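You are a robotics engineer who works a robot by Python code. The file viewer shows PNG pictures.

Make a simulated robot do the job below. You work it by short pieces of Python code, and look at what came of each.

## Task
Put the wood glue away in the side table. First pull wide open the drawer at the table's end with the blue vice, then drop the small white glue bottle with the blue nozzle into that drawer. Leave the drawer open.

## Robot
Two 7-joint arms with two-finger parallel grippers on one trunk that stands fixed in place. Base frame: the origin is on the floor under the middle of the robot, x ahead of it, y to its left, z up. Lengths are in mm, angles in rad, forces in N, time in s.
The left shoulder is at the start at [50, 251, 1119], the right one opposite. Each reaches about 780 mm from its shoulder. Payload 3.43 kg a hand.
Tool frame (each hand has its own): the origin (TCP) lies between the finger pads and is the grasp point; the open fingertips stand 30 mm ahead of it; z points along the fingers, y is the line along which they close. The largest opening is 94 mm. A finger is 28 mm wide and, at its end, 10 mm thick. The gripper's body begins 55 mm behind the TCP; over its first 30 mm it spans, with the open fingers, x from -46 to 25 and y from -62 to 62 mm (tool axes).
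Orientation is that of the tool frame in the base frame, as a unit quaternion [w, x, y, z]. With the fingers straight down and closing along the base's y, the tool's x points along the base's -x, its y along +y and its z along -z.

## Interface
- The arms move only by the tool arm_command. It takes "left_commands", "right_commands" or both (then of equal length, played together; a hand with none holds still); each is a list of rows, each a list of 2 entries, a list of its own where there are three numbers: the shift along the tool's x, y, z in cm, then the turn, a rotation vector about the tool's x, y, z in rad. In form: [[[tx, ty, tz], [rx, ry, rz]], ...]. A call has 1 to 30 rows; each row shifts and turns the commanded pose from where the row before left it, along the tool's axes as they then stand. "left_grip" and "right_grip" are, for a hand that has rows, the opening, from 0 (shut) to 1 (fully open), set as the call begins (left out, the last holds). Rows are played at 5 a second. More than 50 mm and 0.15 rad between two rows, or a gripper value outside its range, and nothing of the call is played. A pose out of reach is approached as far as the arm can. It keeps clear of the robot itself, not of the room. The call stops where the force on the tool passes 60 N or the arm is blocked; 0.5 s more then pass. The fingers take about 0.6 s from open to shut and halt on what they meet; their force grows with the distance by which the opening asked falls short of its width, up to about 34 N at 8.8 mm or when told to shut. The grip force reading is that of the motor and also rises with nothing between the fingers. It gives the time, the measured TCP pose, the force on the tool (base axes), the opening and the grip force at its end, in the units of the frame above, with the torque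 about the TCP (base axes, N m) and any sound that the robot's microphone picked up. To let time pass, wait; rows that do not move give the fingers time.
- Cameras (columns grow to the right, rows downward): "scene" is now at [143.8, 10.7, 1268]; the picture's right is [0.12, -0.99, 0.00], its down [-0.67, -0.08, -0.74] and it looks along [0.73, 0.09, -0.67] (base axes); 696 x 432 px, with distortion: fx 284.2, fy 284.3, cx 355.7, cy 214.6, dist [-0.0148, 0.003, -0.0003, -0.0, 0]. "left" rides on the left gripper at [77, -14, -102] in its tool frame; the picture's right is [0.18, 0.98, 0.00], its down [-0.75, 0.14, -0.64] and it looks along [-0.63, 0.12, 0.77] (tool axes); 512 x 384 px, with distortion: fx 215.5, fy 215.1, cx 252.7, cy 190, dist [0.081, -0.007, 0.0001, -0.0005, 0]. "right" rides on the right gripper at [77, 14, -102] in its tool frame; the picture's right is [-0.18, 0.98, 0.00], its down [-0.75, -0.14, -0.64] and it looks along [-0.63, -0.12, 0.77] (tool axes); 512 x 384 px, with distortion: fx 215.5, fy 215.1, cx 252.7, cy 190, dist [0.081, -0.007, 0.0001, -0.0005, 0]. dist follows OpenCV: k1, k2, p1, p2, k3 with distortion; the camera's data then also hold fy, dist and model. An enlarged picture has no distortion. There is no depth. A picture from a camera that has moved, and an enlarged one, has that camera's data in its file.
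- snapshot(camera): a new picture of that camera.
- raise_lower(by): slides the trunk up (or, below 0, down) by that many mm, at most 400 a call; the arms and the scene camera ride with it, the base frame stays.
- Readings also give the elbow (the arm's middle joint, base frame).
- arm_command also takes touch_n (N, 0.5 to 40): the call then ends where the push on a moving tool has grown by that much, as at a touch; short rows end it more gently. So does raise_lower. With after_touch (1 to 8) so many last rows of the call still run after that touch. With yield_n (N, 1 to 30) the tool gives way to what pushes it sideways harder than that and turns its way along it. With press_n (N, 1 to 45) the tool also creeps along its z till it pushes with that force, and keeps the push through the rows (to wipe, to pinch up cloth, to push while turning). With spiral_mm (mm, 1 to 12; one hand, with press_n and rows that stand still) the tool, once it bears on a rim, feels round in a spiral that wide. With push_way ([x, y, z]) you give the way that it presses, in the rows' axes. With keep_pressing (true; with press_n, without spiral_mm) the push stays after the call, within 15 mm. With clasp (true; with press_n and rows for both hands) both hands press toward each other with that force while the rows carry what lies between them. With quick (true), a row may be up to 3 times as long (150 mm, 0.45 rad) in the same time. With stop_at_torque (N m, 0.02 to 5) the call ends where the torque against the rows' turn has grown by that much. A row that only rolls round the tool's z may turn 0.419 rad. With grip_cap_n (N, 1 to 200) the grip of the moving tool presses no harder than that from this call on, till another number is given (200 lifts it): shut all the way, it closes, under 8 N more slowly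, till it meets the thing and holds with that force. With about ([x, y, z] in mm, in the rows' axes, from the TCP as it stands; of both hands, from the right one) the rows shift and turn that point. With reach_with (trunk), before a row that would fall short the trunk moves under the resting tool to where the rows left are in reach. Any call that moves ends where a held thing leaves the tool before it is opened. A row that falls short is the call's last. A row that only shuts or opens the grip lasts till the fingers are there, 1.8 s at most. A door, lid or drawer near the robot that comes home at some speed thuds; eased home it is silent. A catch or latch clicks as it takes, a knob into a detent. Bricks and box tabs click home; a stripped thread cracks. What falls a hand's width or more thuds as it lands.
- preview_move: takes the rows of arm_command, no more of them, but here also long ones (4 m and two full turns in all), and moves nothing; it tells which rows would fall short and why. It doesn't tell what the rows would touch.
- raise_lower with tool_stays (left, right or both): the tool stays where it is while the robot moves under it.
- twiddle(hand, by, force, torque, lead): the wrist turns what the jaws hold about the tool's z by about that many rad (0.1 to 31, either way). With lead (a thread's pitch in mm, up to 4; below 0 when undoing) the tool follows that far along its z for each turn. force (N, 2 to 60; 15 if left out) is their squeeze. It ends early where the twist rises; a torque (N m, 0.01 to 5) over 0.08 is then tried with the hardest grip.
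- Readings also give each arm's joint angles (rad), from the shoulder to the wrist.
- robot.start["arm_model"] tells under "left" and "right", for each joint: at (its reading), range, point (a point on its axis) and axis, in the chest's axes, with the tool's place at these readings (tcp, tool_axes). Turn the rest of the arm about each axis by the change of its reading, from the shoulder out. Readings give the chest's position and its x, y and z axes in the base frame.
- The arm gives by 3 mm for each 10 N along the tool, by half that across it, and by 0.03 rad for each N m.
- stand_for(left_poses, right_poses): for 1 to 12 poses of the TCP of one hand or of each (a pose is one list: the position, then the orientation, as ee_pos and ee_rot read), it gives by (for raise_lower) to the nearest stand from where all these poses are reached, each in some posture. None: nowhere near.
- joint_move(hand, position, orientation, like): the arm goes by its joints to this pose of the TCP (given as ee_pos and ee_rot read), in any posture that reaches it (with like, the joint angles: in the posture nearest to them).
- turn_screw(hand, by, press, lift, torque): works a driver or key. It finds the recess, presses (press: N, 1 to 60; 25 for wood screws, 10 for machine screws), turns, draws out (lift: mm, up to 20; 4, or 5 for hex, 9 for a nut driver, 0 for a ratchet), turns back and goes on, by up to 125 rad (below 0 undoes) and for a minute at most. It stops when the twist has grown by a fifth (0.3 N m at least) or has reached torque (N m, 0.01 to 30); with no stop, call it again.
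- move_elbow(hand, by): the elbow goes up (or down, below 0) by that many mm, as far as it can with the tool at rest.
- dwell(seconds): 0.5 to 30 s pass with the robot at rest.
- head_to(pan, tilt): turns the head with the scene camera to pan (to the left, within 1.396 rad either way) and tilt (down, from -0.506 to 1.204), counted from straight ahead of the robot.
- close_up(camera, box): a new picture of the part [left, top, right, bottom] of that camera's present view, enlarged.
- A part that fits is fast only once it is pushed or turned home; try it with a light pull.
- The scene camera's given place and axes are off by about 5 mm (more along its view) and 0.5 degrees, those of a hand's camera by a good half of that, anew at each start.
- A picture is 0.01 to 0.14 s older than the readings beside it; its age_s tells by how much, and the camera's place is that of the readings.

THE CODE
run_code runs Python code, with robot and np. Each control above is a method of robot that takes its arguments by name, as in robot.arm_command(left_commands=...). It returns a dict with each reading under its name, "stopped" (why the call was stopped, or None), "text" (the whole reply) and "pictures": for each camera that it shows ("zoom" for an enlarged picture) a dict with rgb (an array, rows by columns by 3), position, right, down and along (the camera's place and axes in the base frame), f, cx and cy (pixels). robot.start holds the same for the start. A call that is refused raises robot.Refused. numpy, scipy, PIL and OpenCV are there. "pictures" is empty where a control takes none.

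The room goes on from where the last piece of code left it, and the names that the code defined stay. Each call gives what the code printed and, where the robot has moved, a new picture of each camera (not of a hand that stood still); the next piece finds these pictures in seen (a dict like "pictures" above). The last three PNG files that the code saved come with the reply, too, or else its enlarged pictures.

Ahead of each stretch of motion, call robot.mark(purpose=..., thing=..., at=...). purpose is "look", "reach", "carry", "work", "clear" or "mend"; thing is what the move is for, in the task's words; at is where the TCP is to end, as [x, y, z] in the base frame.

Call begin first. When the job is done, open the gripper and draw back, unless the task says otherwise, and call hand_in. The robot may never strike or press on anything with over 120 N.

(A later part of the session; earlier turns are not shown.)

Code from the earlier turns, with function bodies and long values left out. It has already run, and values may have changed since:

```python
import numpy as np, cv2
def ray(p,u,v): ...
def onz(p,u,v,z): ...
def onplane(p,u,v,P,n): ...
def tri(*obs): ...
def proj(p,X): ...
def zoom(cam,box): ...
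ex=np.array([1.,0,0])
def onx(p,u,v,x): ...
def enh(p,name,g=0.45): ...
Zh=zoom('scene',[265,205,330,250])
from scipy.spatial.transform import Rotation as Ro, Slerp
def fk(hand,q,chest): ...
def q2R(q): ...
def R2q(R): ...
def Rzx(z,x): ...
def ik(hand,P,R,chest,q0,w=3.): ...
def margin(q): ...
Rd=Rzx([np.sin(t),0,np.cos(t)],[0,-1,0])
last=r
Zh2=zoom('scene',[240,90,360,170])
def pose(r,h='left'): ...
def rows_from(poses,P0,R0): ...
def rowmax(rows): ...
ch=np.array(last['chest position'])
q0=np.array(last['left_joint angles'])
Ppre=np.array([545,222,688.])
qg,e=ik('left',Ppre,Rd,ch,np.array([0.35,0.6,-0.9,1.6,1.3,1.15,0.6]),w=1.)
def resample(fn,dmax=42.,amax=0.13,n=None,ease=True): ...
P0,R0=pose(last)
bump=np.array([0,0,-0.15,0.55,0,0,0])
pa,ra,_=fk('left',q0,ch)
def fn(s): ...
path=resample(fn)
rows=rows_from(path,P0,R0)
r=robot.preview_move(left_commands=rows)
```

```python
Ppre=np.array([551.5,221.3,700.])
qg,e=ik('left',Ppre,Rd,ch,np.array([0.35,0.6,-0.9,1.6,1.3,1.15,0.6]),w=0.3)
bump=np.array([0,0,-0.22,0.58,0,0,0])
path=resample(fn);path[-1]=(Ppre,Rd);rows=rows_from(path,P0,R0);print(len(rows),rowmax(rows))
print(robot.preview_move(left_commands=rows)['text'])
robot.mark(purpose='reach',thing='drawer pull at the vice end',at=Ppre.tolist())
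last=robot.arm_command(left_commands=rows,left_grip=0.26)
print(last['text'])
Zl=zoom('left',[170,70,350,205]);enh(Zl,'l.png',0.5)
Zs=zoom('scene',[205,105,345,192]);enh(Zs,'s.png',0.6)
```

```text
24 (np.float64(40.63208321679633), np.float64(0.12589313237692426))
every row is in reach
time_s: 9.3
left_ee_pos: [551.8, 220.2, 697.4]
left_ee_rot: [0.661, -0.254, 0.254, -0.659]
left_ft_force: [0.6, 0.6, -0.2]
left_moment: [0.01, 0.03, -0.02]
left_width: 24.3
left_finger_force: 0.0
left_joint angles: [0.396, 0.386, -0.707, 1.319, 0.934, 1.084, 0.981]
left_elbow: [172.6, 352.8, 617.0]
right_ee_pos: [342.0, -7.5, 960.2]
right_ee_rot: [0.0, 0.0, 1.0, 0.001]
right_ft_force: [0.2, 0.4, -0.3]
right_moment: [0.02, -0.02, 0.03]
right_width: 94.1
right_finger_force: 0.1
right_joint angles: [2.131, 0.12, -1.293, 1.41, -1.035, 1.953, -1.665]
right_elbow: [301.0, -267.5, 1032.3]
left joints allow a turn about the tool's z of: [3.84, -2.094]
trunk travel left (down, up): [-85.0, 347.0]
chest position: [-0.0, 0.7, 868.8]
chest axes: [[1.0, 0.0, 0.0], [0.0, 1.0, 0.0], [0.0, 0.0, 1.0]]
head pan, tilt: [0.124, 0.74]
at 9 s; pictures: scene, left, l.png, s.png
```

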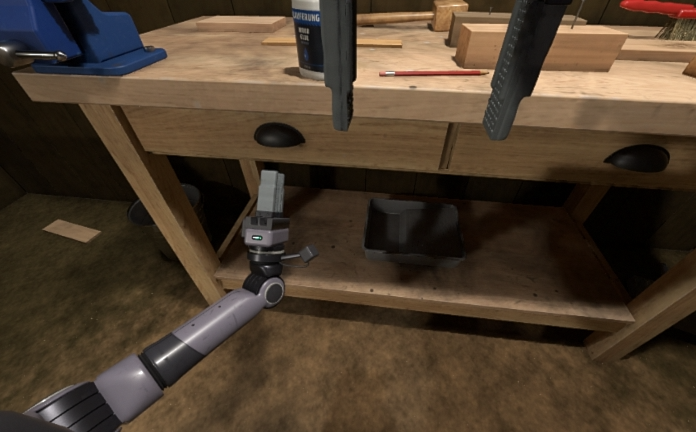

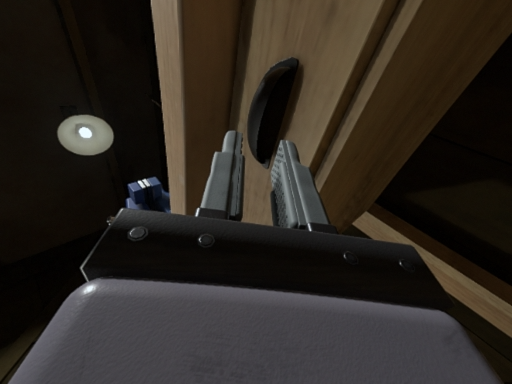

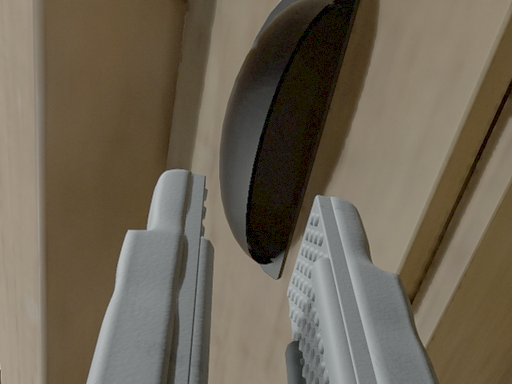

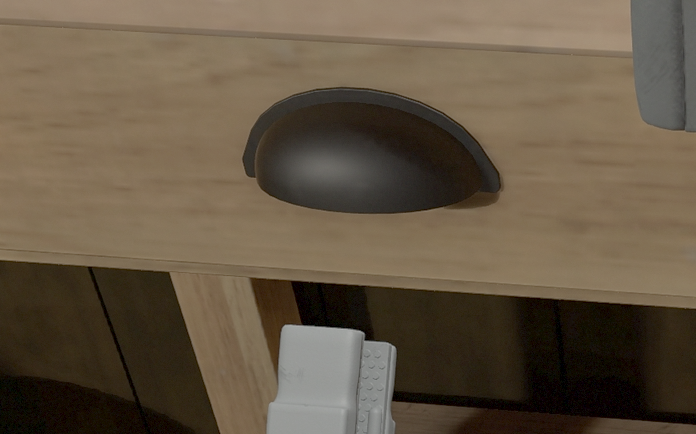

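```python
Zl2=zoom('left',[240,45,330,112]);enh(Zl2,'l.png',0.4)
Zl3=zoom('left',[225,105,315,172]);enh(Zl3,'l2.png',0.4)
print('flange L',tri((Zl,278,279),(Zs,247,175),(Zh,155,237)))
P0,R0=pose(last)
for uv in [(318,196),(330,197),(348,201),(360,222),(373,266),(398,276),(438,383),(205,176),(170,170),(146,230),(127,232),(87,383)]:
    X=onplane(Zl,*uv,P0+R0[:,0]*13,R0[:,0]);print(uv,R0.T@(X-P0))
print('finger tips in scene',[proj(Zs,P0+R0@np.array(v)).round() for v in [(14,-12,30),(-14,-12,30),(14,12,30),(14,-22,30),(-14,-22,30)]])
```

```text
flange L (array([629.01, 272.19, 748.65]), [2.4, 0.8, 1.7])
(318, 196) [13.   15.95 33.7 ]
(330, 197) [13.   19.   34.29]
(348, 201) [13.   23.46 33.83]
(360, 222) [13.   24.93 24.12]
(373, 266) [13.   24.79  5.75]
(398, 276) [13.   29.75  3.43]
(438, 383) [ 13.    30.11 -28.08]
(205, 176) [ 13.   -11.51  33.84]
(170, 170) [ 13.   -19.77  33.78]
(146, 230) [ 13.   -22.25   5.41]
(127, 232) [ 13.   -25.75   3.52]
(87, 383) [ 13.   -25.83 -38.76]
finger tips in scene [array([365., 322.]), array([292., 317.]), array([387., 332.]), array([355., 318.]), array([281., 312.])]
at 9 s; pictures: l.png, l2.png
```

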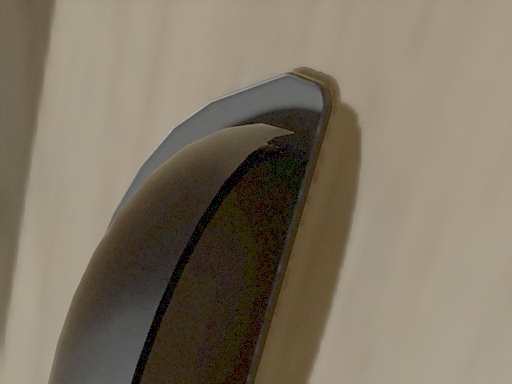

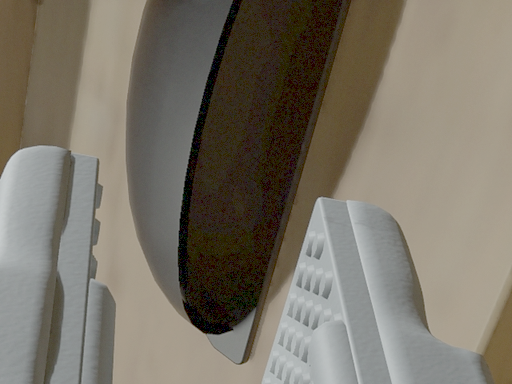

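```python
print('flange R',tri((Zl2,324,90),(Zs,497,191),(Zh,535,272)))
print('flange L',tri((Zl3,241,363),(Zs,247,175),(Zh,155,237)))
for z in (747,749,751):
    print(z,'plate',onz(Zl2,324,90,z),onz(Zl3,241,363,z))
    for uv in [(240,0),(210,95),(195,160),(187,240),(190,300)]:
        X=onz(Zl3,*uv,z);print('   ',X,R0.T@(X-P0))
print('dome extreme',[R0.T@(onplane(Zl3,*uv,np.array([0,221.3,0]),np.array([0,1.,0]))-P0) for uv in [(134,45),(128,100),(126,140)]])
```

```text
flange R (array([628.31, 169.81, 748.35]), [1.4, 0.9, 0.7])
flange L (array([628.83, 272.12, 748.79]), [2.3, 0.7, 1.6])
747 plate [627.2  168.28 747.  ] [627.4 268.  747. ]
    [604.43 198.3  747.  ] [21.99  5.74 72.06]
    [602.54 211.93 747.  ] [ 8.36  4.37 70.81]
    [602.38 222.18 747.  ] [-1.9   4.28 70.71]
    [604.63 236.45 747.  ] [-16.16   5.99  72.24]
    [608.76 248.88 747.  ] [-28.58   9.09  75.02]
749 plate [629.92 168.73 749.  ] [630.12 270.19 749.  ]
    [606.75 199.27 749.  ] [21.02  6.13 75.11]
    [604.83 213.14 749.  ] [ 7.15  4.74 73.83]
    [604.67 223.57 749.  ] [-3.29  4.64 73.73]
    [606.96 238.09 749.  ] [-17.79   6.38  75.28]
    [611.16 250.74 749.  ] [-30.43   9.53  78.11]
751 plate [632.64 169.18 751.  ] [632.85 272.38 751.  ]
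    [609.08 200.24 751.  ] [20.05  6.51 78.15]
    [607.12 214.35 751.  ] [ 5.95  5.1  76.85]
    [606.95 224.96 751.  ] [-4.67  5.   76.75]
    [609.28 239.73 751.  ] [-19.43   6.77  78.33]
    [613.56 252.59 751.  ] [-32.28   9.98  81.21]
dome extreme [array([ -1.  ,  -5.78, 110.11]), array([-1.03, -6.39, 86.29]), array([-1.04, -6.42, 71.52])]
at 9 s; pictures: none, as the robot has not moved
```

```python
Pg=P0+R0@np.array([-0.7,-4.5,58])
robot.mark(purpose='reach',thing='drawer pull at the vice end',at=Pg.tolist())
path=[(P0+R0@np.array([-0.7*min(1,s*2),-4.5*min(1,s*2),58*s]),Rd) for s in np.linspace(0,1,13)[1:]]
last=robot.arm_command(left_commands=rows_from(path,Ppre,Rd),touch_n=6)
def brief(r,h='left'):
    print('stopped',r['stopped'],{k:r[k] for k in r if k.startswith(h+'_') or k in('time_s','chest position') or 'sound' in k or 'heard' in k})
print(Pg);print(last['text'])
Zl=zoom('left',[170,70,350,205]);enh(Zl,'l.png',0.5)
Zs=zoom('scene',[205,105,345,192]);enh(Zs,'s.png',0.6)
```

```text
[587.34 220.95 743.45]
time_s: 12.2
left_ee_pos: [587.3, 219.3, 740.8]
left_ee_rot: [0.661, -0.255, 0.256, -0.658]
left_ft_force: [1.4, -0.2, 0.0]
left_moment: [-0.02, 0.02, 0.01]
left_width: 24.3
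left_finger_force: 0.1
left_joint angles: [0.504, 0.36, -0.672, 1.3, 0.967, 0.972, 0.965]
left_elbow: [201.3, 341.6, 630.0]
right_ee_pos: [342.0, -7.5, 960.2]
right_ee_rot: [0.0, 0.0, 1.0, 0.001]
right_ft_force: [0.8, -0.9, -0.3]
right_moment: [0.06, -0.02, 0.02]
right_width: 94.1
right_finger_force: 0.0
right_joint angles: [2.131, 0.12, -1.293, 1.41, -1.035, 1.953, -1.665]
right_elbow: [301.0, -267.5, 1032.3]
left joints allow a turn about the tool's z of: [4.538, -2.094]
trunk travel left (down, up): [-85.0, 347.0]
chest position: [-0.0, 0.7, 868.8]
chest axes: [[1.0, 0.0, 0.0], [0.0, 1.0, 0.0], [0.0, 0.0, 1.0]]
head pan, tilt: [0.124, 0.74]
at 12 s; pictures: scene, left, l.png, s.png
```

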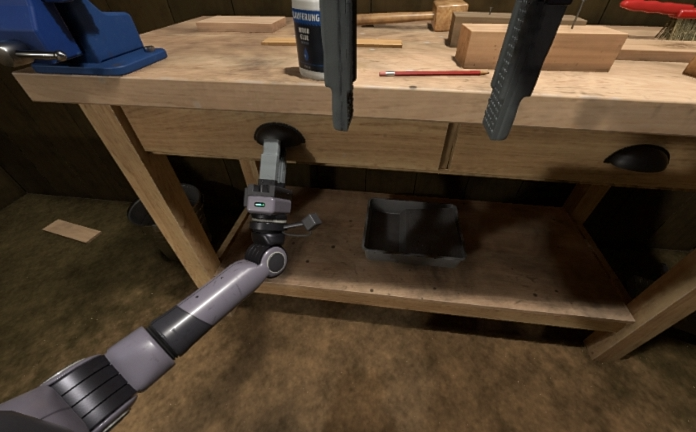

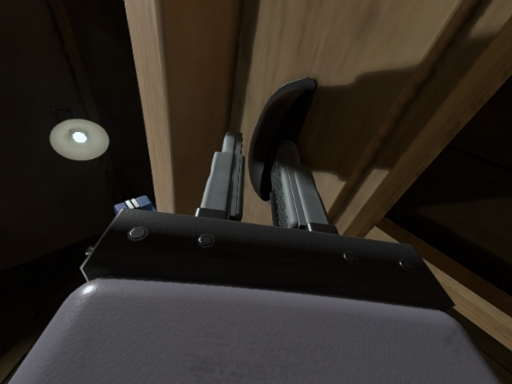

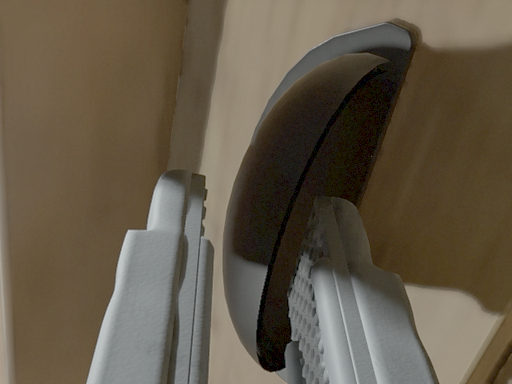

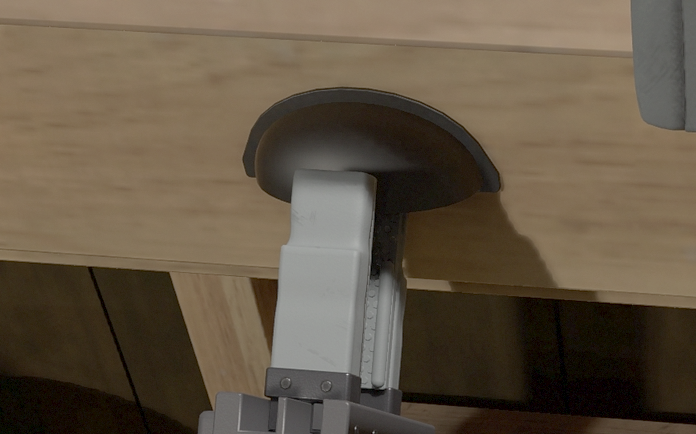

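```python
P0,R0=pose(last)
Pg=np.array([589.3,220.5,743.8])
robot.mark(purpose='reach',thing='drawer pull at the vice end',at=Pg.tolist())
path=[(P0+(Pg-P0)*s,R0) for s in (0.5,1,1,1,1)]
last=robot.arm_command(left_commands=rows_from(path,P0,R0),left_grip=0.0)
brief(last)
P0,R0=pose(last)
for d in (300,340,380):
    path=[(P0-ex*s,R0) for s in np.arange(20,d+1,20)]
    print(d,robot.preview_move(left_commands=rows_from(path,P0,R0))['text'])
Zl=zoom('left',[170,70,350,205]);enh(Zl,'l.png',0.5)
```

```text
stopped None {'time_s': 13.4, 'left_ee_pos': [588.5, 219.4, 739.6], 'left_ee_rot': [-0.659, 0.254, -0.254, 0.66], 'left_ft_force': [1.8, -2.3, -0.4], 'left_mean force': [1.51, -2.56, -0.09], 'left_moment': [-0.04, -0.22, 0.06], 'left_width': 12.5, 'left_finger_force': 33.7, 'left_joint angles': [0.511, 0.36, -0.675, 1.29, 0.962, 0.977, 0.977], 'left_elbow': [200.8, 345.6, 629.5], 'chest position': [0.4, 0.7, 868.8]}
300 every row is in reach
340 every row is in reach
380 left hand would fall short: row 18, 19 (row 18: the arm would meet the robot's body; short by 20.0 mm and 0.0 rad; no clear posture reaches the last pose from here; it does with the tool turned by [0.279, -0.367, -0.244] rad about the base axes; with reach_with the robot looks for a place from which the rows are in reach)
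at 13 s; pictures: scene, left, l.png
```

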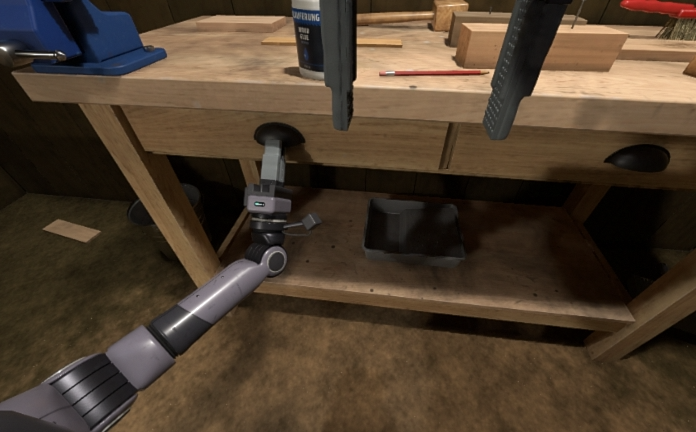

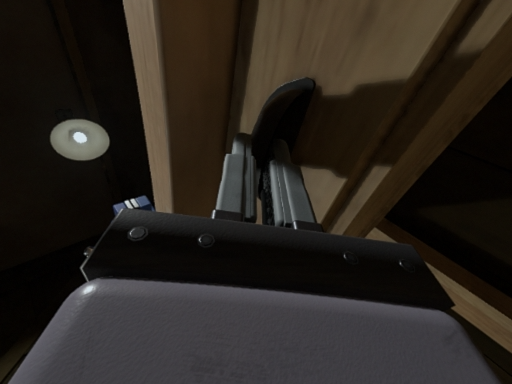

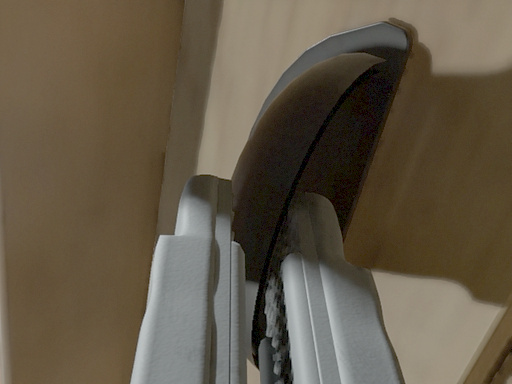

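```python
P0,R0=pose(last);Pgrip=P0.copy()
steps=[2,4,7,10]+[12]*13+[9,7,5]
path=[(P0-ex*s,R0) for s in np.cumsum(steps)]
robot.mark(purpose='work',thing='pull open the drawer at the vice end',at=path[-1][0].tolist())
last=robot.arm_command(left_commands=rows_from(path,P0,R0))
print(last['text'])
```

```text
time_s: 17.8
left_ee_pos: [394.2, 220.2, 739.9]
left_ee_rot: [-0.657, 0.256, -0.261, 0.659]
left_ft_force: [12.3, -2.0, -1.7]
left_moment: [0.02, -0.06, 0.03]
left_width: 11.9
left_finger_force: 34.0
left_joint angles: [-0.075, 0.607, -0.623, 2.023, 0.99, 1.042, 0.668]
left_elbow: [46.5, 411.1, 618.5]
right_ee_pos: [341.8, -7.0, 958.6]
right_ee_rot: [-0.001, 0.0, 1.0, 0.001]
right_ft_force: [-0.1, -0.6, 0.2]
right_moment: [0.0, 0.03, 0.0]
right_width: 94.1
right_finger_force: 0.0
right_joint angles: [2.129, 0.122, -1.293, 1.414, -1.037, 1.951, -1.663]
right_elbow: [301.3, -268.5, 1030.5]
left joints allow a turn about the tool's z of: [3.491, -2.443]
trunk travel left (down, up): [-85.0, 347.0]
chest position: [0.2, -0.9, 868.5]
chest axes: [[1.0, 0.0, -0.0014], [0.0, 1.0, -0.0001], [0.0014, 0.0001, 1.0]]
head pan, tilt: [0.124, 0.74]
at 18 s; pictures: scene, left
```

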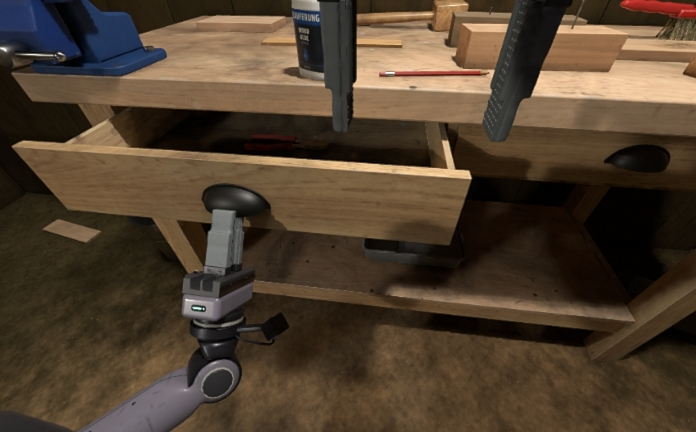

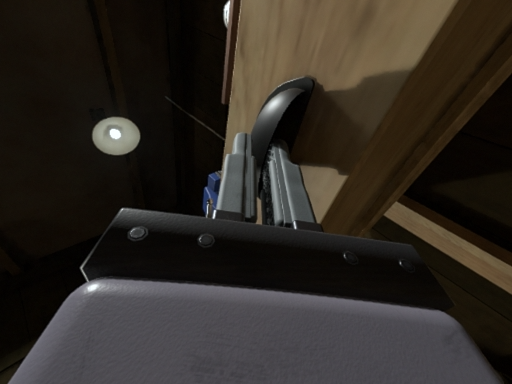

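```python
P0,R0=pose(last)
path=[(P0-ex*s,R0) for s in np.arange(5,146,5)]
rows=rows_from(path,P0,R0)
print(robot.preview_move(left_commands=rows)['text'])
robot.mark(purpose='work',thing='pull open the drawer at the vice end',at=path[-1][0].tolist())
last=robot.arm_command(left_commands=rows,touch_n=12)
print(last['text'])
```

```text
left hand would fall short: row 28, 29 (row 28: the arm would meet the robot's body; short by 3.0 mm and 0.0 rad; the last pose is in reach with the trunk moved by 50.0 mm; with reach_with the robot looks for a place from which the rows are in reach)
time_s: 23.7
left_ee_pos: [255.3, 221.2, 740.0]
left_ee_rot: [-0.658, 0.256, -0.259, 0.659]
left_ft_force: [13.0, -0.9, -1.0]
left_moment: [0.04, -0.01, 0.05]
left_width: 11.4
left_finger_force: 33.9
left_joint angles: [-0.487, 0.763, -0.693, 2.278, 0.777, 1.285, 0.588]
left_elbow: [-44.2, 448.6, 662.2]
left hand out of reach, approached as far as the arm can: row 28 (row 28: the arm would meet the robot's body; short by 3.0 mm and 0.0 rad)
right_ee_pos: [341.7, -6.8, 958.7]
right_ee_rot: [0.0, 0.0, 1.0, 0.001]
right_ft_force: [-0.1, -0.4, 0.2]
right_moment: [-0.04, 0.01, 0.01]
right_width: 94.1
right_finger_force: 0.1
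right_joint angles: [2.129, 0.122, -1.293, 1.414, -1.037, 1.951, -1.663]
right_elbow: [301.3, -268.5, 1030.5]
left joints allow a turn about the tool's z of: [3.316, 0.0]
trunk travel left (down, up): [-85.0, 347.0]
chest position: [0.1, -0.7, 868.5]
chest axes: [[1.0, 0.0, -0.0012], [0.0, 1.0, -0.0003], [0.0012, 0.0003, 1.0]]
head pan, tilt: [0.124, 0.74]
at 24 s; pictures: scene, left
```

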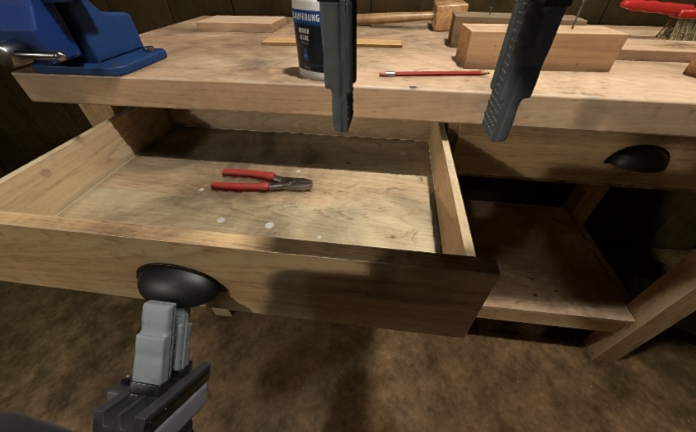

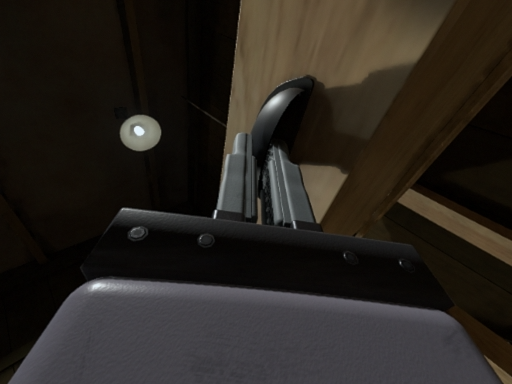

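```python
sc2=seen['scene']
Zd=zoom('scene',[0,90,240,240]);enh(Zd,'a.png',0.6)
Ze=zoom('scene',[280,105,560,280]);enh(Ze,'b.png',0.6)
Zl=zoom('left',[170,70,350,205]);enh(Zl,'l.png',0.5)
for z in (708,715,722):
    print(z,[onz(sc2,*uv,z).round() for uv in [(177,126),(428,141),(60,211),(437,250),(212,186),(222,172),(312,185)]])
```

```text
708 [array([749., 532., 708.]), array([746., -79., 708.]), array([429., 541., 708.]), array([421., -71., 708.]), array([525., 322., 708.]), array([571., 325., 708.]), array([551., 142., 708.])]
715 [array([735., 520., 715.]), array([732., -77., 715.]), array([423., 529., 715.]), array([415., -70., 715.]), array([517., 315., 715.]), array([561., 318., 715.]), array([542., 139., 715.])]
722 [array([722., 509., 722.]), array([719., -75., 722.]), array([416., 517., 722.]), array([409., -68., 722.]), array([508., 308., 722.]), array([551., 311., 722.]), array([532., 136., 722.])]
at 24 s; pictures: a.png, b.png, l.png
```

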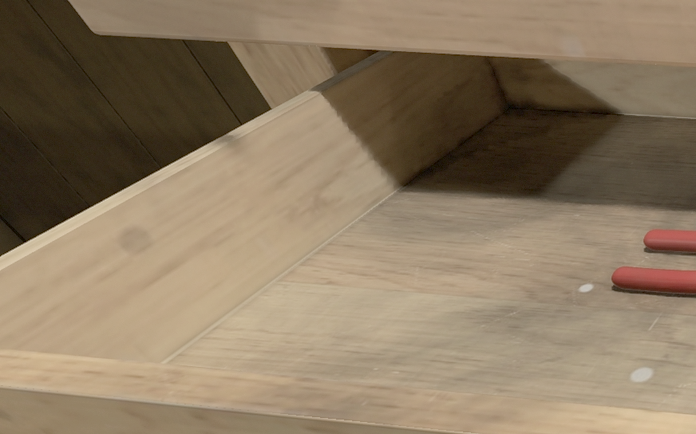

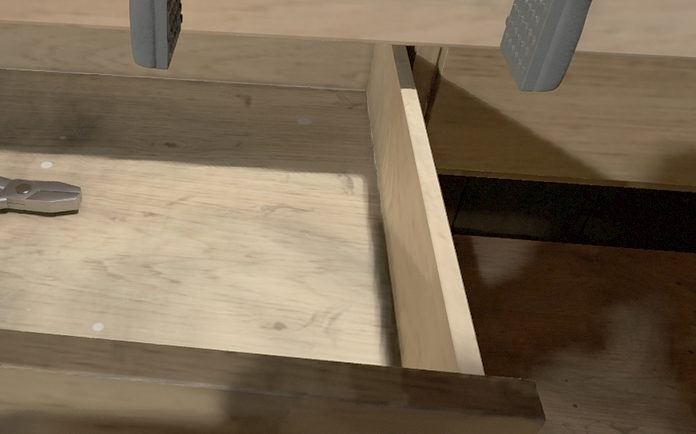

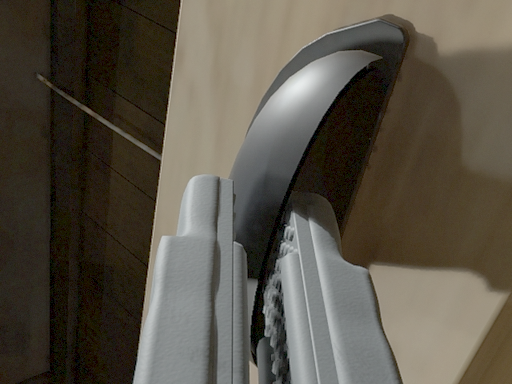

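```python
P0,R0=pose(last)
for d in (15,25,35,45,55,70):
    print(d,robot.stand_for(left_poses=[P0.tolist()+R2q(R0),(P0-ex*d).tolist()+R2q(R0)])['text'],'|',robot.preview_move(left_commands=rows_from([(P0-ex*d,R0)],P0,R0))['text'])
for v in ([-15,0,-25],[-25,0,-25],[-35,0,-25],[-35,30,-25],[-45,80,-20]):
    print(v,robot.preview_move(left_commands=rows_from([(P0+np.array(v),R0)],P0,R0))['text'])
```

```text
15 by: None | left hand would fall short: row 1 (row 1: the arm would meet the robot's body; short by 15.0 mm and 0.0 rad; the last pose is in reach with the trunk moved by 50.0 mm; with reach_with the robot looks for a place from which the rows are in reach)
25 by: None | left hand would fall short: row 1 (row 1: the arm would meet the robot's body; short by 25.0 mm and 0.0 rad; no clear posture reaches the last pose from here; it does with the tool turned by [0.0, -0.262, 0.0] rad about the base axes; with reach_with the robot looks for a place from which the rows are in reach)
35 by: None | left hand would fall short: row 1 (row 1: the arm would meet the robot's body; short by 35.0 mm and 0.0 rad; no clear posture reaches the last pose from here; it does with the tool turned by [0.279, -0.367, -0.244] rad about the base axes; with reach_with the robot looks for a place from which the rows are in reach)
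45 by: None | left hand would fall short: row 1 (row 1: the arm would meet the robot's body; short by 45.0 mm and 0.0 rad; no clear posture reaches the last pose from here; it does with the tool turned by [0.279, -0.367, -0.244] rad about the base axes; with reach_with the robot looks for a place from which the rows are in reach)
55 by: None | left hand would fall short: row 1 (row 1: the arm would meet the robot's body; short by 55.0 mm and 0.0 rad; no clear posture reaches the last pose from here; it does with the tool turned by [0.279, -0.367, -0.244] rad about the base axes; with reach_with the robot looks for a place from which the rows are in reach)
70 by: None | left hand would fall short: row 1 (row 1: the arm would meet the robot's body; short by 70.0 mm and 0.0 rad; no clear posture reaches the last pose from here; with reach_with the robot looks for a place from which the rows are in reach)
[-15, 0, -25] left hand would fall short: row 1 (row 1: the arm would meet the robot's body; short by 29.0 mm and 0.0 rad; another posture of the arm reaches the last pose; with reach_with the robot looks for a place from which the rows are in reach)
[-25, 0, -25] left hand would fall short: row 1 (row 1: the arm would meet the robot's body; short by 35.0 mm and 0.0 rad; no clear posture reaches the last pose from here; it does with the tool turned by [0.14, -0.192, -0.122] rad about the base axes; with reach_with the robot looks for a place from which the rows are in reach)
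[-35, 0, -25] left hand would fall short: row 1 (row 1: the arm would meet the robot's body; short by 43.0 mm and 0.0 rad; no clear posture reaches the last pose from here; it does with the tool turned by [0.14, -0.192, -0.122] rad about the base axes; with reach_with the robot looks for a place from which the rows are in reach)
[-35, 30, -25] left hand would fall short: row 1 (row 1: the arm would meet the robot's body; short by 52.0 mm and 0.0 rad; the last pose is in reach with the trunk moved by 50.0 mm; with reach_with the robot looks for a place from which the rows are in reach)
[-45, 80, -20] left hand would fall short: row 1 (row 1: the arm would meet the robot's body; short by 94.0 mm and 0.0 rad; another posture of the arm reaches the last pose; with reach_with the robot looks for a place from which the rows are in reach)
at 24 s; pictures: scene
```

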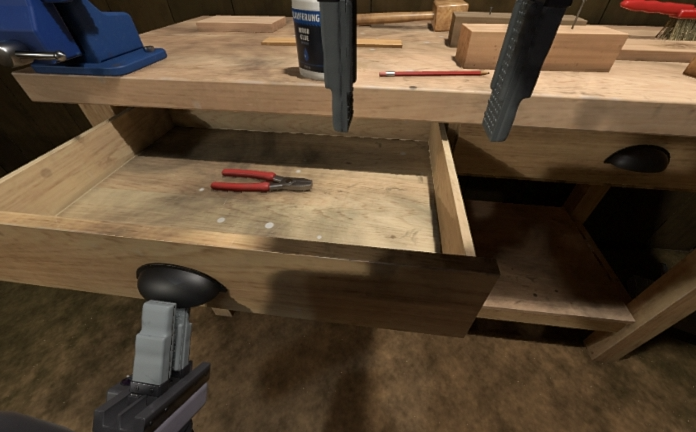

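```python
P0,R0=pose(last)
piv=np.array([0,3,14.])
def pullpath(d,a,n=10):
    C=P0+R0@piv;out=[]
    for s in np.linspace(0,1,n+1)[1:]:
        R=Ro.from_rotvec([0,-a*min(1,s*1.25),0]).as_matrix()@R0
        out.append((C-ex*d*s-R@piv,R))
    return out
for d,a in [(20,0.2),(25,0.26),(30,0.3),(35,0.35),(40,0.38),(45,0.42)]:
    p=pullpath(d,a);P,R=p[-1]
    print(d,a,P,robot.preview_move(left_commands=rows_from(p,P0,R0))['text'][:130])
    p2=p+[(P-R[:,2]*12,R),(P-R[:,2]*24,R),(P-R[:,2]*24+np.array([0,40,0]),R),(P-R[:,2]*24+np.array([-10,80,0]),R)]
    print('    ',robot.preview_move(left_commands=rows_from(p2,P0,R0))['text'][:130])
```

```text
20 0.2 [237.17 221.2  737.84] every row is in reach
     left hand would fall short: row 12 (row 12: the arm would meet the robot's body; short by 12.0 mm and 0.0 rad; another posture of 
25 0.26 [232.81 221.2  737.27] every row is in reach
     left hand would fall short: row 11, 12 (row 11: the arm would meet the robot's body; short by 9.0 mm and 0.0 rad; another posture 
30 0.3 [228.26 221.2  736.91] every row is in reach
     left hand would fall short: row 11, 12 (row 11: the arm would meet the robot's body; short by 12.0 mm and 0.0 rad; another posture
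35 0.35 [223.84 221.2  736.49] every row is in reach
     left hand would fall short: row 11, 12 (row 11: the arm would meet the robot's body; short by 12.0 mm and 0.0 rad; another posture
40 0.38 [219.2  221.2  736.25] left hand would fall short: row 8 (row 8: the arm would meet the robot's body; short by 3.0 mm and 0.052 rad; no clear posture rea
     left hand would fall short: row 8, 11, 12 (row 8: the arm would meet the robot's body; short by 3.0 mm and 0.052 rad; another post
45 0.42 [214.68 221.2  735.95] left hand would fall short: row 7, 8 (row 7: the arm would meet the robot's body; short by 4.0 mm and 0.052 rad; no clear posture 
     left hand would fall short: row 7, 8, 11, 12 (row 7: the arm would meet the robot's body; short by 4.0 mm and 0.052 rad; another p
at 24 s; pictures: scene
```

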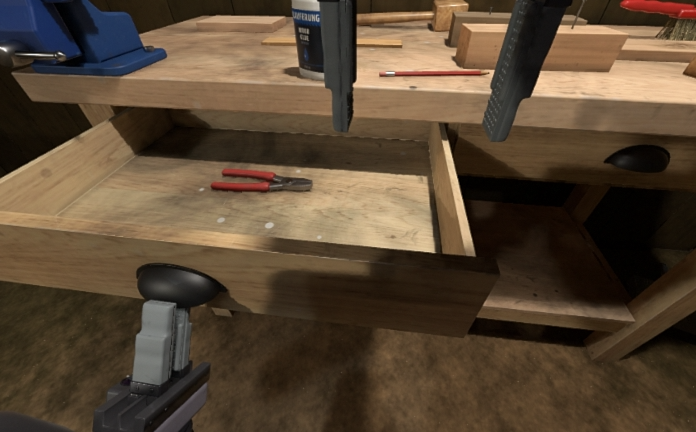

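```python
for d,a in [(20,0.22),(25,0.28),(30,0.33),(35,0.37)]:
    p=pullpath(d,a);P,R=p[-1]
    print(d,a,P,robot.preview_move(left_commands=rows_from(p,P0,R0))['text'][:130])
    for roll in (0,0.3):
        Rr=lambda s:R@Ro.from_rotvec([0,0,roll*s]).as_matrix()
        p2=p+[(P+np.array([-2,0,-12]),R),(P+np.array([-2,3,-24]),R),(P+np.array([-2,25,-26]),Rr(.3)),(P+np.array([-6,55,-24]),Rr(.6)),(P+np.array([-14,90,-20]),Rr(1))]
        print('    ',roll,robot.preview_move(left_commands=rows_from(p2,P0,R0))['text'][:130])
```

```text
20 0.22 [237.38 221.2  737.65] every row is in reach
     0 left hand would fall short: row 11, 12 (row 11: the arm would meet the robot's body; short by 5.0 mm and 0.0 rad; another posture 
     0.3 left hand would fall short: row 11, 12 (row 11: the arm would meet the robot's body; short by 5.0 mm and 0.0 rad; another posture 
25 0.28 [233.04 221.2  737.09] every row is in reach
     0 left hand would fall short: row 11, 12 (row 11: the arm would meet the robot's body; short by 11.0 mm and 0.0 rad; another posture
     0.3 left hand would fall short: row 11, 12 (row 11: the arm would meet the robot's body; short by 11.0 mm and 0.0 rad; another posture
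30 0.33 [228.61 221.2  736.65] every row is in reach
     0 left hand would fall short: row 11, 12 (row 11: the arm would meet the robot's body; short by 12.0 mm and 0.0 rad; another posture
     0.3 left hand would fall short: row 11, 12 (row 11: the arm would meet the robot's body; short by 12.0 mm and 0.0 rad; another posture
35 0.37 [224.08 221.2  736.33] every row is in reach
     0 left hand would fall short: row 11, 12 (row 11: the arm would meet the robot's body; short by 12.0 mm and 0.0 rad; another posture
     0.3 left hand would fall short: row 11, 12 (row 11: the arm would meet the robot's body; short by 12.0 mm and 0.0 rad; another posture
at 24 s; pictures: scene
```

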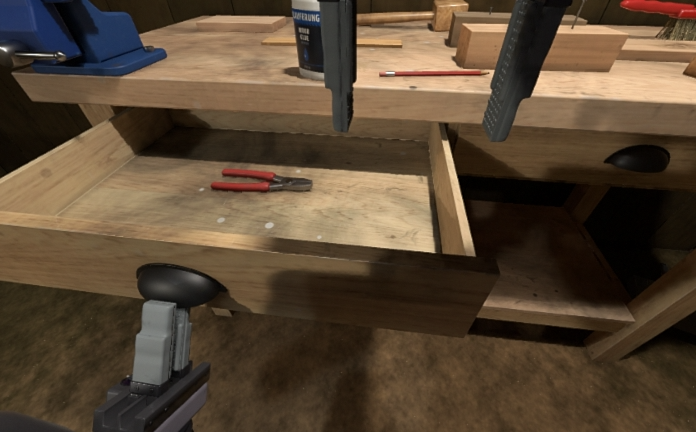

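```python
def pv(path,n=150):
    t=robot.preview_move(left_commands=rows_from(path,P0,R0))['text'];return t.replace('left hand would fall short: ','')[:n]
for v in ([0,0,-10],[0,0,-25],[0,0,10],[0,10,0],[0,40,0],[0,-10,0],[0,-30,0],[5,0,-25],[10,0,-25],[0,10,-25],[0,25,-25],[-10,20,0],[-10,0,20]):
    print(v,pv([(P0+np.array(v),R0)]))
for a in (-0.3,-0.1,0.1,0.3):
    print('roll',a,pv([(P0,R0@Ro.from_rotvec([0,0,a]).as_matrix())]))
Rr=R0@Ro.from_rotvec([0,0,0.5]).as_matrix()
for v in ([0,0,-25],[-20,0,0],[-40,0,0]):
    print('rolled',v,pv([(P0,Rr),(P0+np.array(v),Rr)]))
```

```text
[0, 0, -10] every row is in reach
[0, 0, -25] every row is in reach
[0, 0, 10] row 1 (row 1: the arm would meet the robot's body; short by 10.0 mm and 0.0 rad; the last pose is in reach with the trunk moved by 50.0 mm; with reach
[0, 10, 0] every row is in reach
[0, 40, 0] every row is in reach
[0, -10, 0] every row is in reach
[0, -30, 0] row 1 (row 1: the arm would meet the robot's body; short by 20.0 mm and 0.0 rad; no clear posture reaches the last pose from here; it does with the to
[5, 0, -25] every row is in reach
[10, 0, -25] every row is in reach
[0, 10, -25] every row is in reach
[0, 25, -25] every row is in reach
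[-10, 20, 0] row 1 (row 1: the arm would meet the robot's body; short by 22.0 mm and 0.0 rad; the last pose is in reach with the trunk moved by 50.0 mm; with reach
[-10, 0, 20] row 1 (row 1: the arm would meet the robot's body; short by 22.0 mm and 0.0 rad; the last pose is in reach with the trunk moved by 50.0 mm; with reach
roll -0.3 row 1 (row 1: the arm would meet the robot's body; short by 0.0 mm and 0.314 rad; the last pose is in reach with the trunk moved by 50.0 mm; with reac
roll -0.1 row 1 (row 1: the arm would meet the robot's body; short by 0.0 mm and 0.105 rad; the last pose is in reach with the trunk moved by 50.0 mm; with reac
roll 0.1 every row is in reach
roll 0.3 every row is in reach
rolled [0, 0, -25] every row is in reach
rolled [-20, 0, 0] every row is in reach
rolled [-40, 0, 0] row 2 (row 2: the arm would meet the robot's body; short by 19.0 mm and 0.0 rad; another posture of the arm reaches the last pose; with reach_with the
at 24 s; pictures: scene
```

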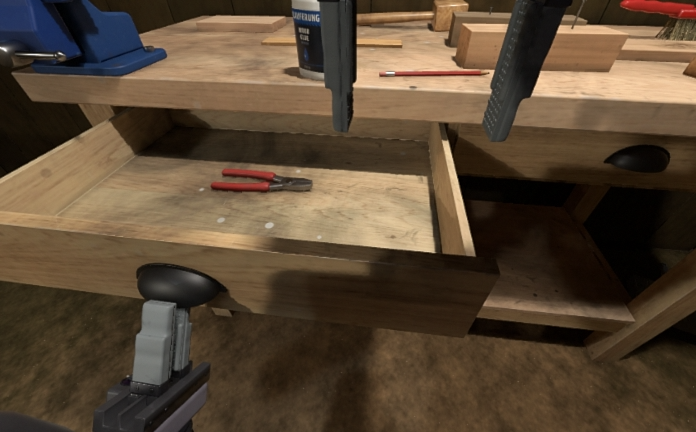

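```python
for d,a in [(15,0.12),(20,0.15),(20,0.18),(25,0.2),(25,0.24),(30,0.26),(30,0.3)]:
    p=pullpath(d,a);P,R=p[-1]
    print(d,a,P,pv(p,90))
    for nm,rv in [('none',[0,0,0]),('rx+',[0.25,0,0]),('rz-',[0,0,-0.3]),('roll',R[:,2]*0.3)]:
        Rr=lambda s:Ro.from_rotvec(np.array(rv)*s).as_matrix()@R
        p2=p+[(P+np.array([0,2,-10]),Rr(.3)),(P+np.array([0,8,-19]),Rr(.6)),(P+np.array([0,30,-21]),Rr(.8)),(P+np.array([-4,60,-20]),Rr(1)),(P+np.array([-12,90,-16]),Rr(1))]
        print('    ',nm,pv(p2,90))
```

```text
15 0.12 [241.37 221.2  738.66] every row is in reach
     none every row is in reach
     rx+ every row is in reach
     rz- every row is in reach
     roll every row is in reach
20 0.15 [236.66 221.2  738.34] every row is in reach
     none row 12 (row 12: the arm would meet the robot's body; short by 4.0 mm and 0.0 rad; another 
     rx+ every row is in reach
     rz- every row is in reach
     roll row 12 (row 12: the arm would meet the robot's body; short by 4.0 mm and 0.035 rad; anothe
20 0.18 [236.97 221.2  738.04] every row is in reach
     none row 12 (row 12: the arm would meet the robot's body; short by 9.0 mm and 0.0 rad; another 
     rx+ every row is in reach
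     rz- every row is in reach
     roll row 12 (row 12: the arm would meet the robot's body; short by 9.0 mm and 0.07 rad; another
25 0.2 [232.17 221.2  737.84] every row is in reach
     none row 12 (row 12: the arm would meet the robot's body; short by 11.0 mm and 0.0 rad; another
     rx+ every row is in reach
     rz- every row is in reach
     roll row 12 (row 12: the arm would meet the robot's body; short by 11.0 mm and 0.087 rad; anoth
25 0.24 [232.6  221.2  737.46] every row is in reach
     none row 11, 12 (row 11: the arm would meet the robot's body; short by 5.0 mm and 0.0 rad; anot
     rx+ row 11 (row 11: the arm would meet the robot's body; short by 3.0 mm and 0.017 rad; anothe
     rz- row 11, 12 (row 11: the arm would meet the robot's body; short by 4.0 mm and 0.035 rad; an
     roll row 11, 12 (row 11: the arm would meet the robot's body; short by 5.0 mm and 0.052 rad; an
30 0.26 [227.81 221.2  737.27] every row is in reach
     none row 11, 12 (row 11: the arm would meet the robot's body; short by 8.0 mm and 0.0 rad; anot
     rx+ row 11, 12 (row 11: the arm would meet the robot's body; short by 6.0 mm and 0.052 rad; an
     rz- row 11, 12 (row 11: the arm would meet the robot's body; short by 7.0 mm and 0.07 rad; ano
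     roll row 11, 12 (row 11: the arm would meet the robot's body; short by 7.0 mm and 0.07 rad; ano
30 0.3 [228.26 221.2  736.91] every row is in reach
     none row 11, 12 (row 11: the arm would meet the robot's body; short by 10.0 mm and 0.0 rad; ano
     rx+ row 11, 12 (row 11: the arm would meet the robot's body; short by 10.0 mm and 0.07 rad; an
     rz- row 11, 12 (row 11: the arm would meet the robot's body; short by 10.0 mm and 0.087 rad; a
     roll row 11, 12 (row 11: the arm would meet the robot's body; short by 10.0 mm and 0.087 rad; a
at 24 s; pictures: scene
```

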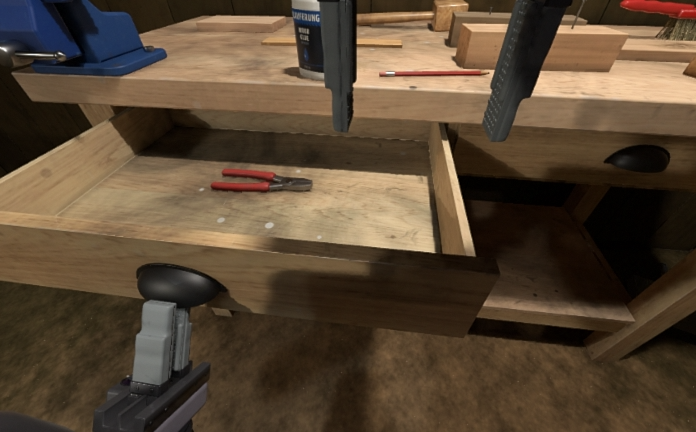

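```python
p=pullpath(25,0.2,n=8)
print(pv(p))
robot.mark(purpose='work',thing='pull open the drawer at the vice end',at=p[-1][0].tolist())
last=robot.arm_command(left_commands=rows_from(p,P0,R0),touch_n=12)
print(last['text'])
Zl=zoom('left',[170,70,350,205]);enh(Zl,'l.png',0.5)
```

```text
every row is in reach
time_s: 25.7
left_ee_pos: [232.6, 219.9, 734.9]
left_ee_rot: [-0.679, 0.191, -0.195, 0.681]
left_ft_force: [12.7, -3.5, -5.9]
left_moment: [0.02, 0.19, 0.02]
left_width: 8.6
left_finger_force: 34.6
left_joint angles: [-0.447, 0.738, -0.723, 2.171, 0.609, 1.45, 0.661]
left_elbow: [-32.4, 441.1, 656.6]
right_ee_pos: [341.8, -6.9, 958.7]
right_ee_rot: [0.0, 0.0, 1.0, 0.001]
right_ft_force: [-0.5, -0.2, -0.7]
right_moment: [0.03, 0.01, -0.02]
right_width: 94.1
right_finger_force: 0.1
right_joint angles: [2.129, 0.122, -1.293, 1.414, -1.037, 1.951, -1.663]
right_elbow: [301.3, -268.5, 1030.5]
left joints allow a turn about the tool's z of: [2.967, 0.0]
trunk travel left (down, up): [-85.0, 347.0]
chest position: [0.1, -0.8, 868.5]
chest axes: [[1.0, 0.0, -0.0013], [0.0, 1.0, -0.0002], [0.0013, 0.0002, 1.0]]
head pan, tilt: [0.124, 0.74]
at 26 s; pictures: scene, left, l.png
```

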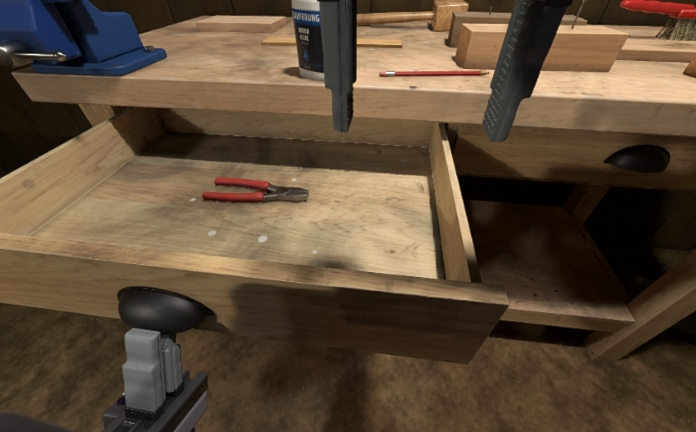

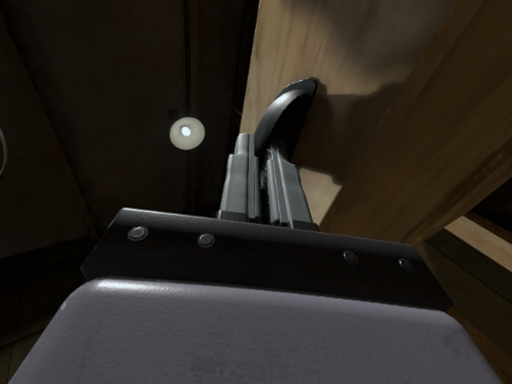

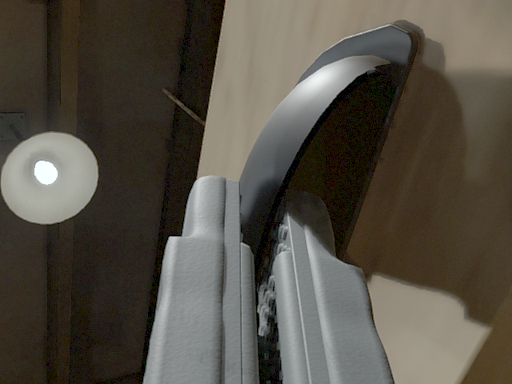

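```python
P0,R0=pose(last)
Rr=lambda s:Ro.from_rotvec(np.array([0,0,-0.3])*s).as_matrix()@R0
pex=[(P0,R0),(P0,R0),(P0+np.array([0,1,-3]),Rr(.1)),(P0+np.array([0,3,-10]),Rr(.3)),(P0+np.array([0,9,-16]),Rr(.55)),(P0+np.array([-1,28,-18]),Rr(.8)),(P0+np.array([-6,56,-17]),Rr(1)),(P0+np.array([-16,86,-14]),Rr(1)),(P0+np.array([-24,104,-10]),Rr(1)),(P0+np.array([-27,110,-6]),Rr(1))]
print(pv(pex,300))
box=np.array([[x,y,z] for x in(-46,25) for y in(-62,62) for z in(-55,-85)]+[[x,y,30] for x in(-14,14) for y in(-24,24)])
for P,R in pex[-4:]:
    W=P+box@R.T;print(P.round(),'max x',W[:,0].max().round(),'min y',W[:,1].min().round())
```

```text
every row is in reach
[227. 276. 718.] max x 265.0 min y 245.0
[217. 306. 721.] max x 255.0 min y 275.0
[209. 324. 725.] max x 247.0 min y 293.0
[206. 330. 729.] max x 244.0 min y 299.0
at 26 s; pictures: scene
```

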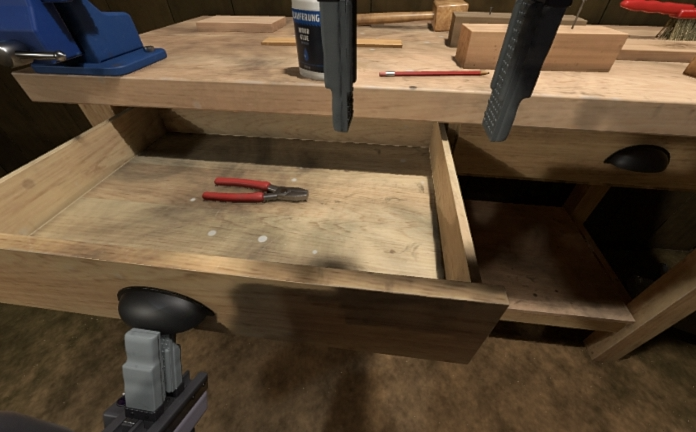

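```python
sc3=seen['scene']
Zfloor1=zoom('scene',[170,150,370,275])
robot.mark(purpose='clear',thing='drawer pull',at=pex[-1][0].tolist())
last=robot.arm_command(left_commands=rows_from([(P0,R0)]+pex,P0,R0),left_grip=0.24)
print(last['text'])
```

```text
time_s: 29.4
left_ee_pos: [201.4, 330.8, 733.6]
left_ee_rot: [-0.573, 0.155, -0.216, 0.775]
left_ft_force: [-0.3, 0.6, -0.2]
left_moment: [0.03, 0.02, 0.03]
left_width: 22.3
left_finger_force: 0.0
left_joint angles: [-0.644, 1.262, -0.62, 2.11, 0.745, 1.874, 1.007]
left_elbow: [1.4, 530.5, 779.0]
right_ee_pos: [342.3, -7.5, 959.0]
right_ee_rot: [0.0, 0.0, 1.0, 0.001]
right_ft_force: [-0.4, 0.2, -0.3]
right_moment: [-0.01, -0.01, 0.0]
right_width: 94.1
right_finger_force: 0.1
right_joint angles: [2.129, 0.122, -1.293, 1.414, -1.037, 1.951, -1.663]
right_elbow: [301.3, -268.5, 1030.5]
left joints allow a turn about the tool's z of: [5.236, -2.094]
trunk travel left (down, up): [-85.0, 346.0]
chest position: [1.1, -0.3, 870.0]
chest axes: [[1.0, 0.0, 0.0], [0.0, 1.0, 0.0], [0.0, 0.0, 1.0]]
head pan, tilt: [0.124, 0.74]
at 29 s; pictures: scene, left, 169_zoom.png
```

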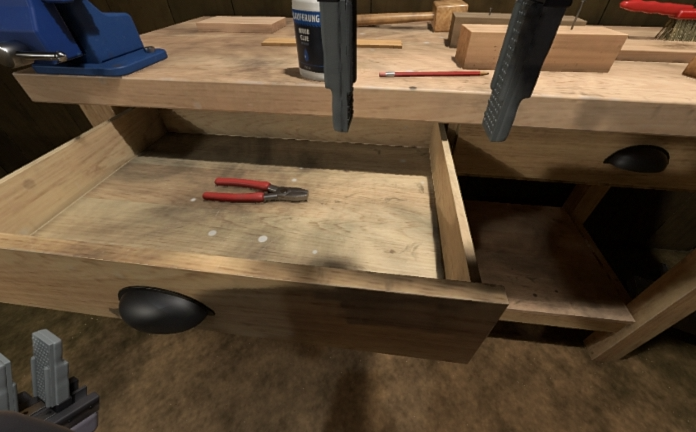

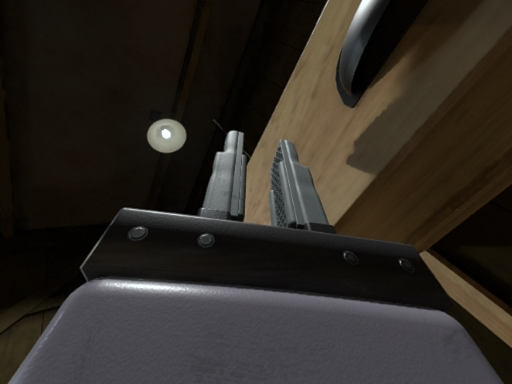

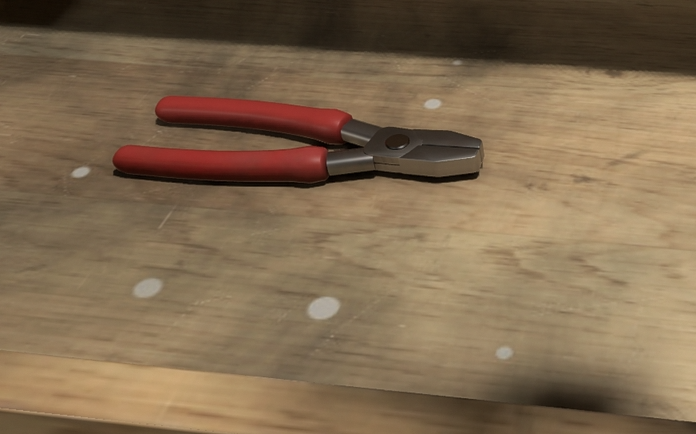

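```python
Zb_low=zoom('scene',[255,0,375,90])
P0,R0=pose(last)
print((P0+box@R0.T)[:,0].max())
robot.mark(purpose='reach',thing='glue bottle',at=(P0+[0,0,300]).tolist())
last=robot.raise_lower(by=300)
print(last['text'])
Zb_hi=zoom('scene',[280,135,380,235])
Zfloor2=zoom('scene',[220,270,400,382])
```

```text
239.88516508525612
time_s: 33.7
left_ee_pos: [199.5, 331.0, 1032.1]
left_ee_rot: [-0.573, 0.155, -0.215, 0.775]
left_ft_force: [0.7, 0.3, 0.2]
left_moment: [0.01, 0.0, -0.02]
left_width: 22.3
left_finger_force: 0.1
left_joint angles: [-0.634, 1.257, -0.63, 2.105, 0.744, 1.874, 1.007]
left_elbow: [3.2, 529.1, 1078.3]
right_ee_pos: [341.5, -7.3, 1258.5]
right_ee_rot: [0.0, 0.001, 1.0, 0.001]
right_ft_force: [0.4, -0.4, 0.2]
right_moment: [-0.04, -0.01, 0.04]
right_width: 94.1
right_finger_force: 0.0
right_joint angles: [2.128, 0.124, -1.295, 1.419, -1.037, 1.948, -1.662]
right_elbow: [302.0, -270.1, 1333.5]
trunk travel left (down, up): [-385.0, 46.0]
chest position: [0.4, -0.0, 1171.1]
chest axes: [[1.0, 0.0, 0.0], [0.0, 1.0, 0.0], [0.0, 0.0, 1.0]]
head pan, tilt: [0.124, 0.74]
at 34 s; pictures: scene, right, left, 172_zoom.png, 174_zoom.png, 175_zoom.png
```

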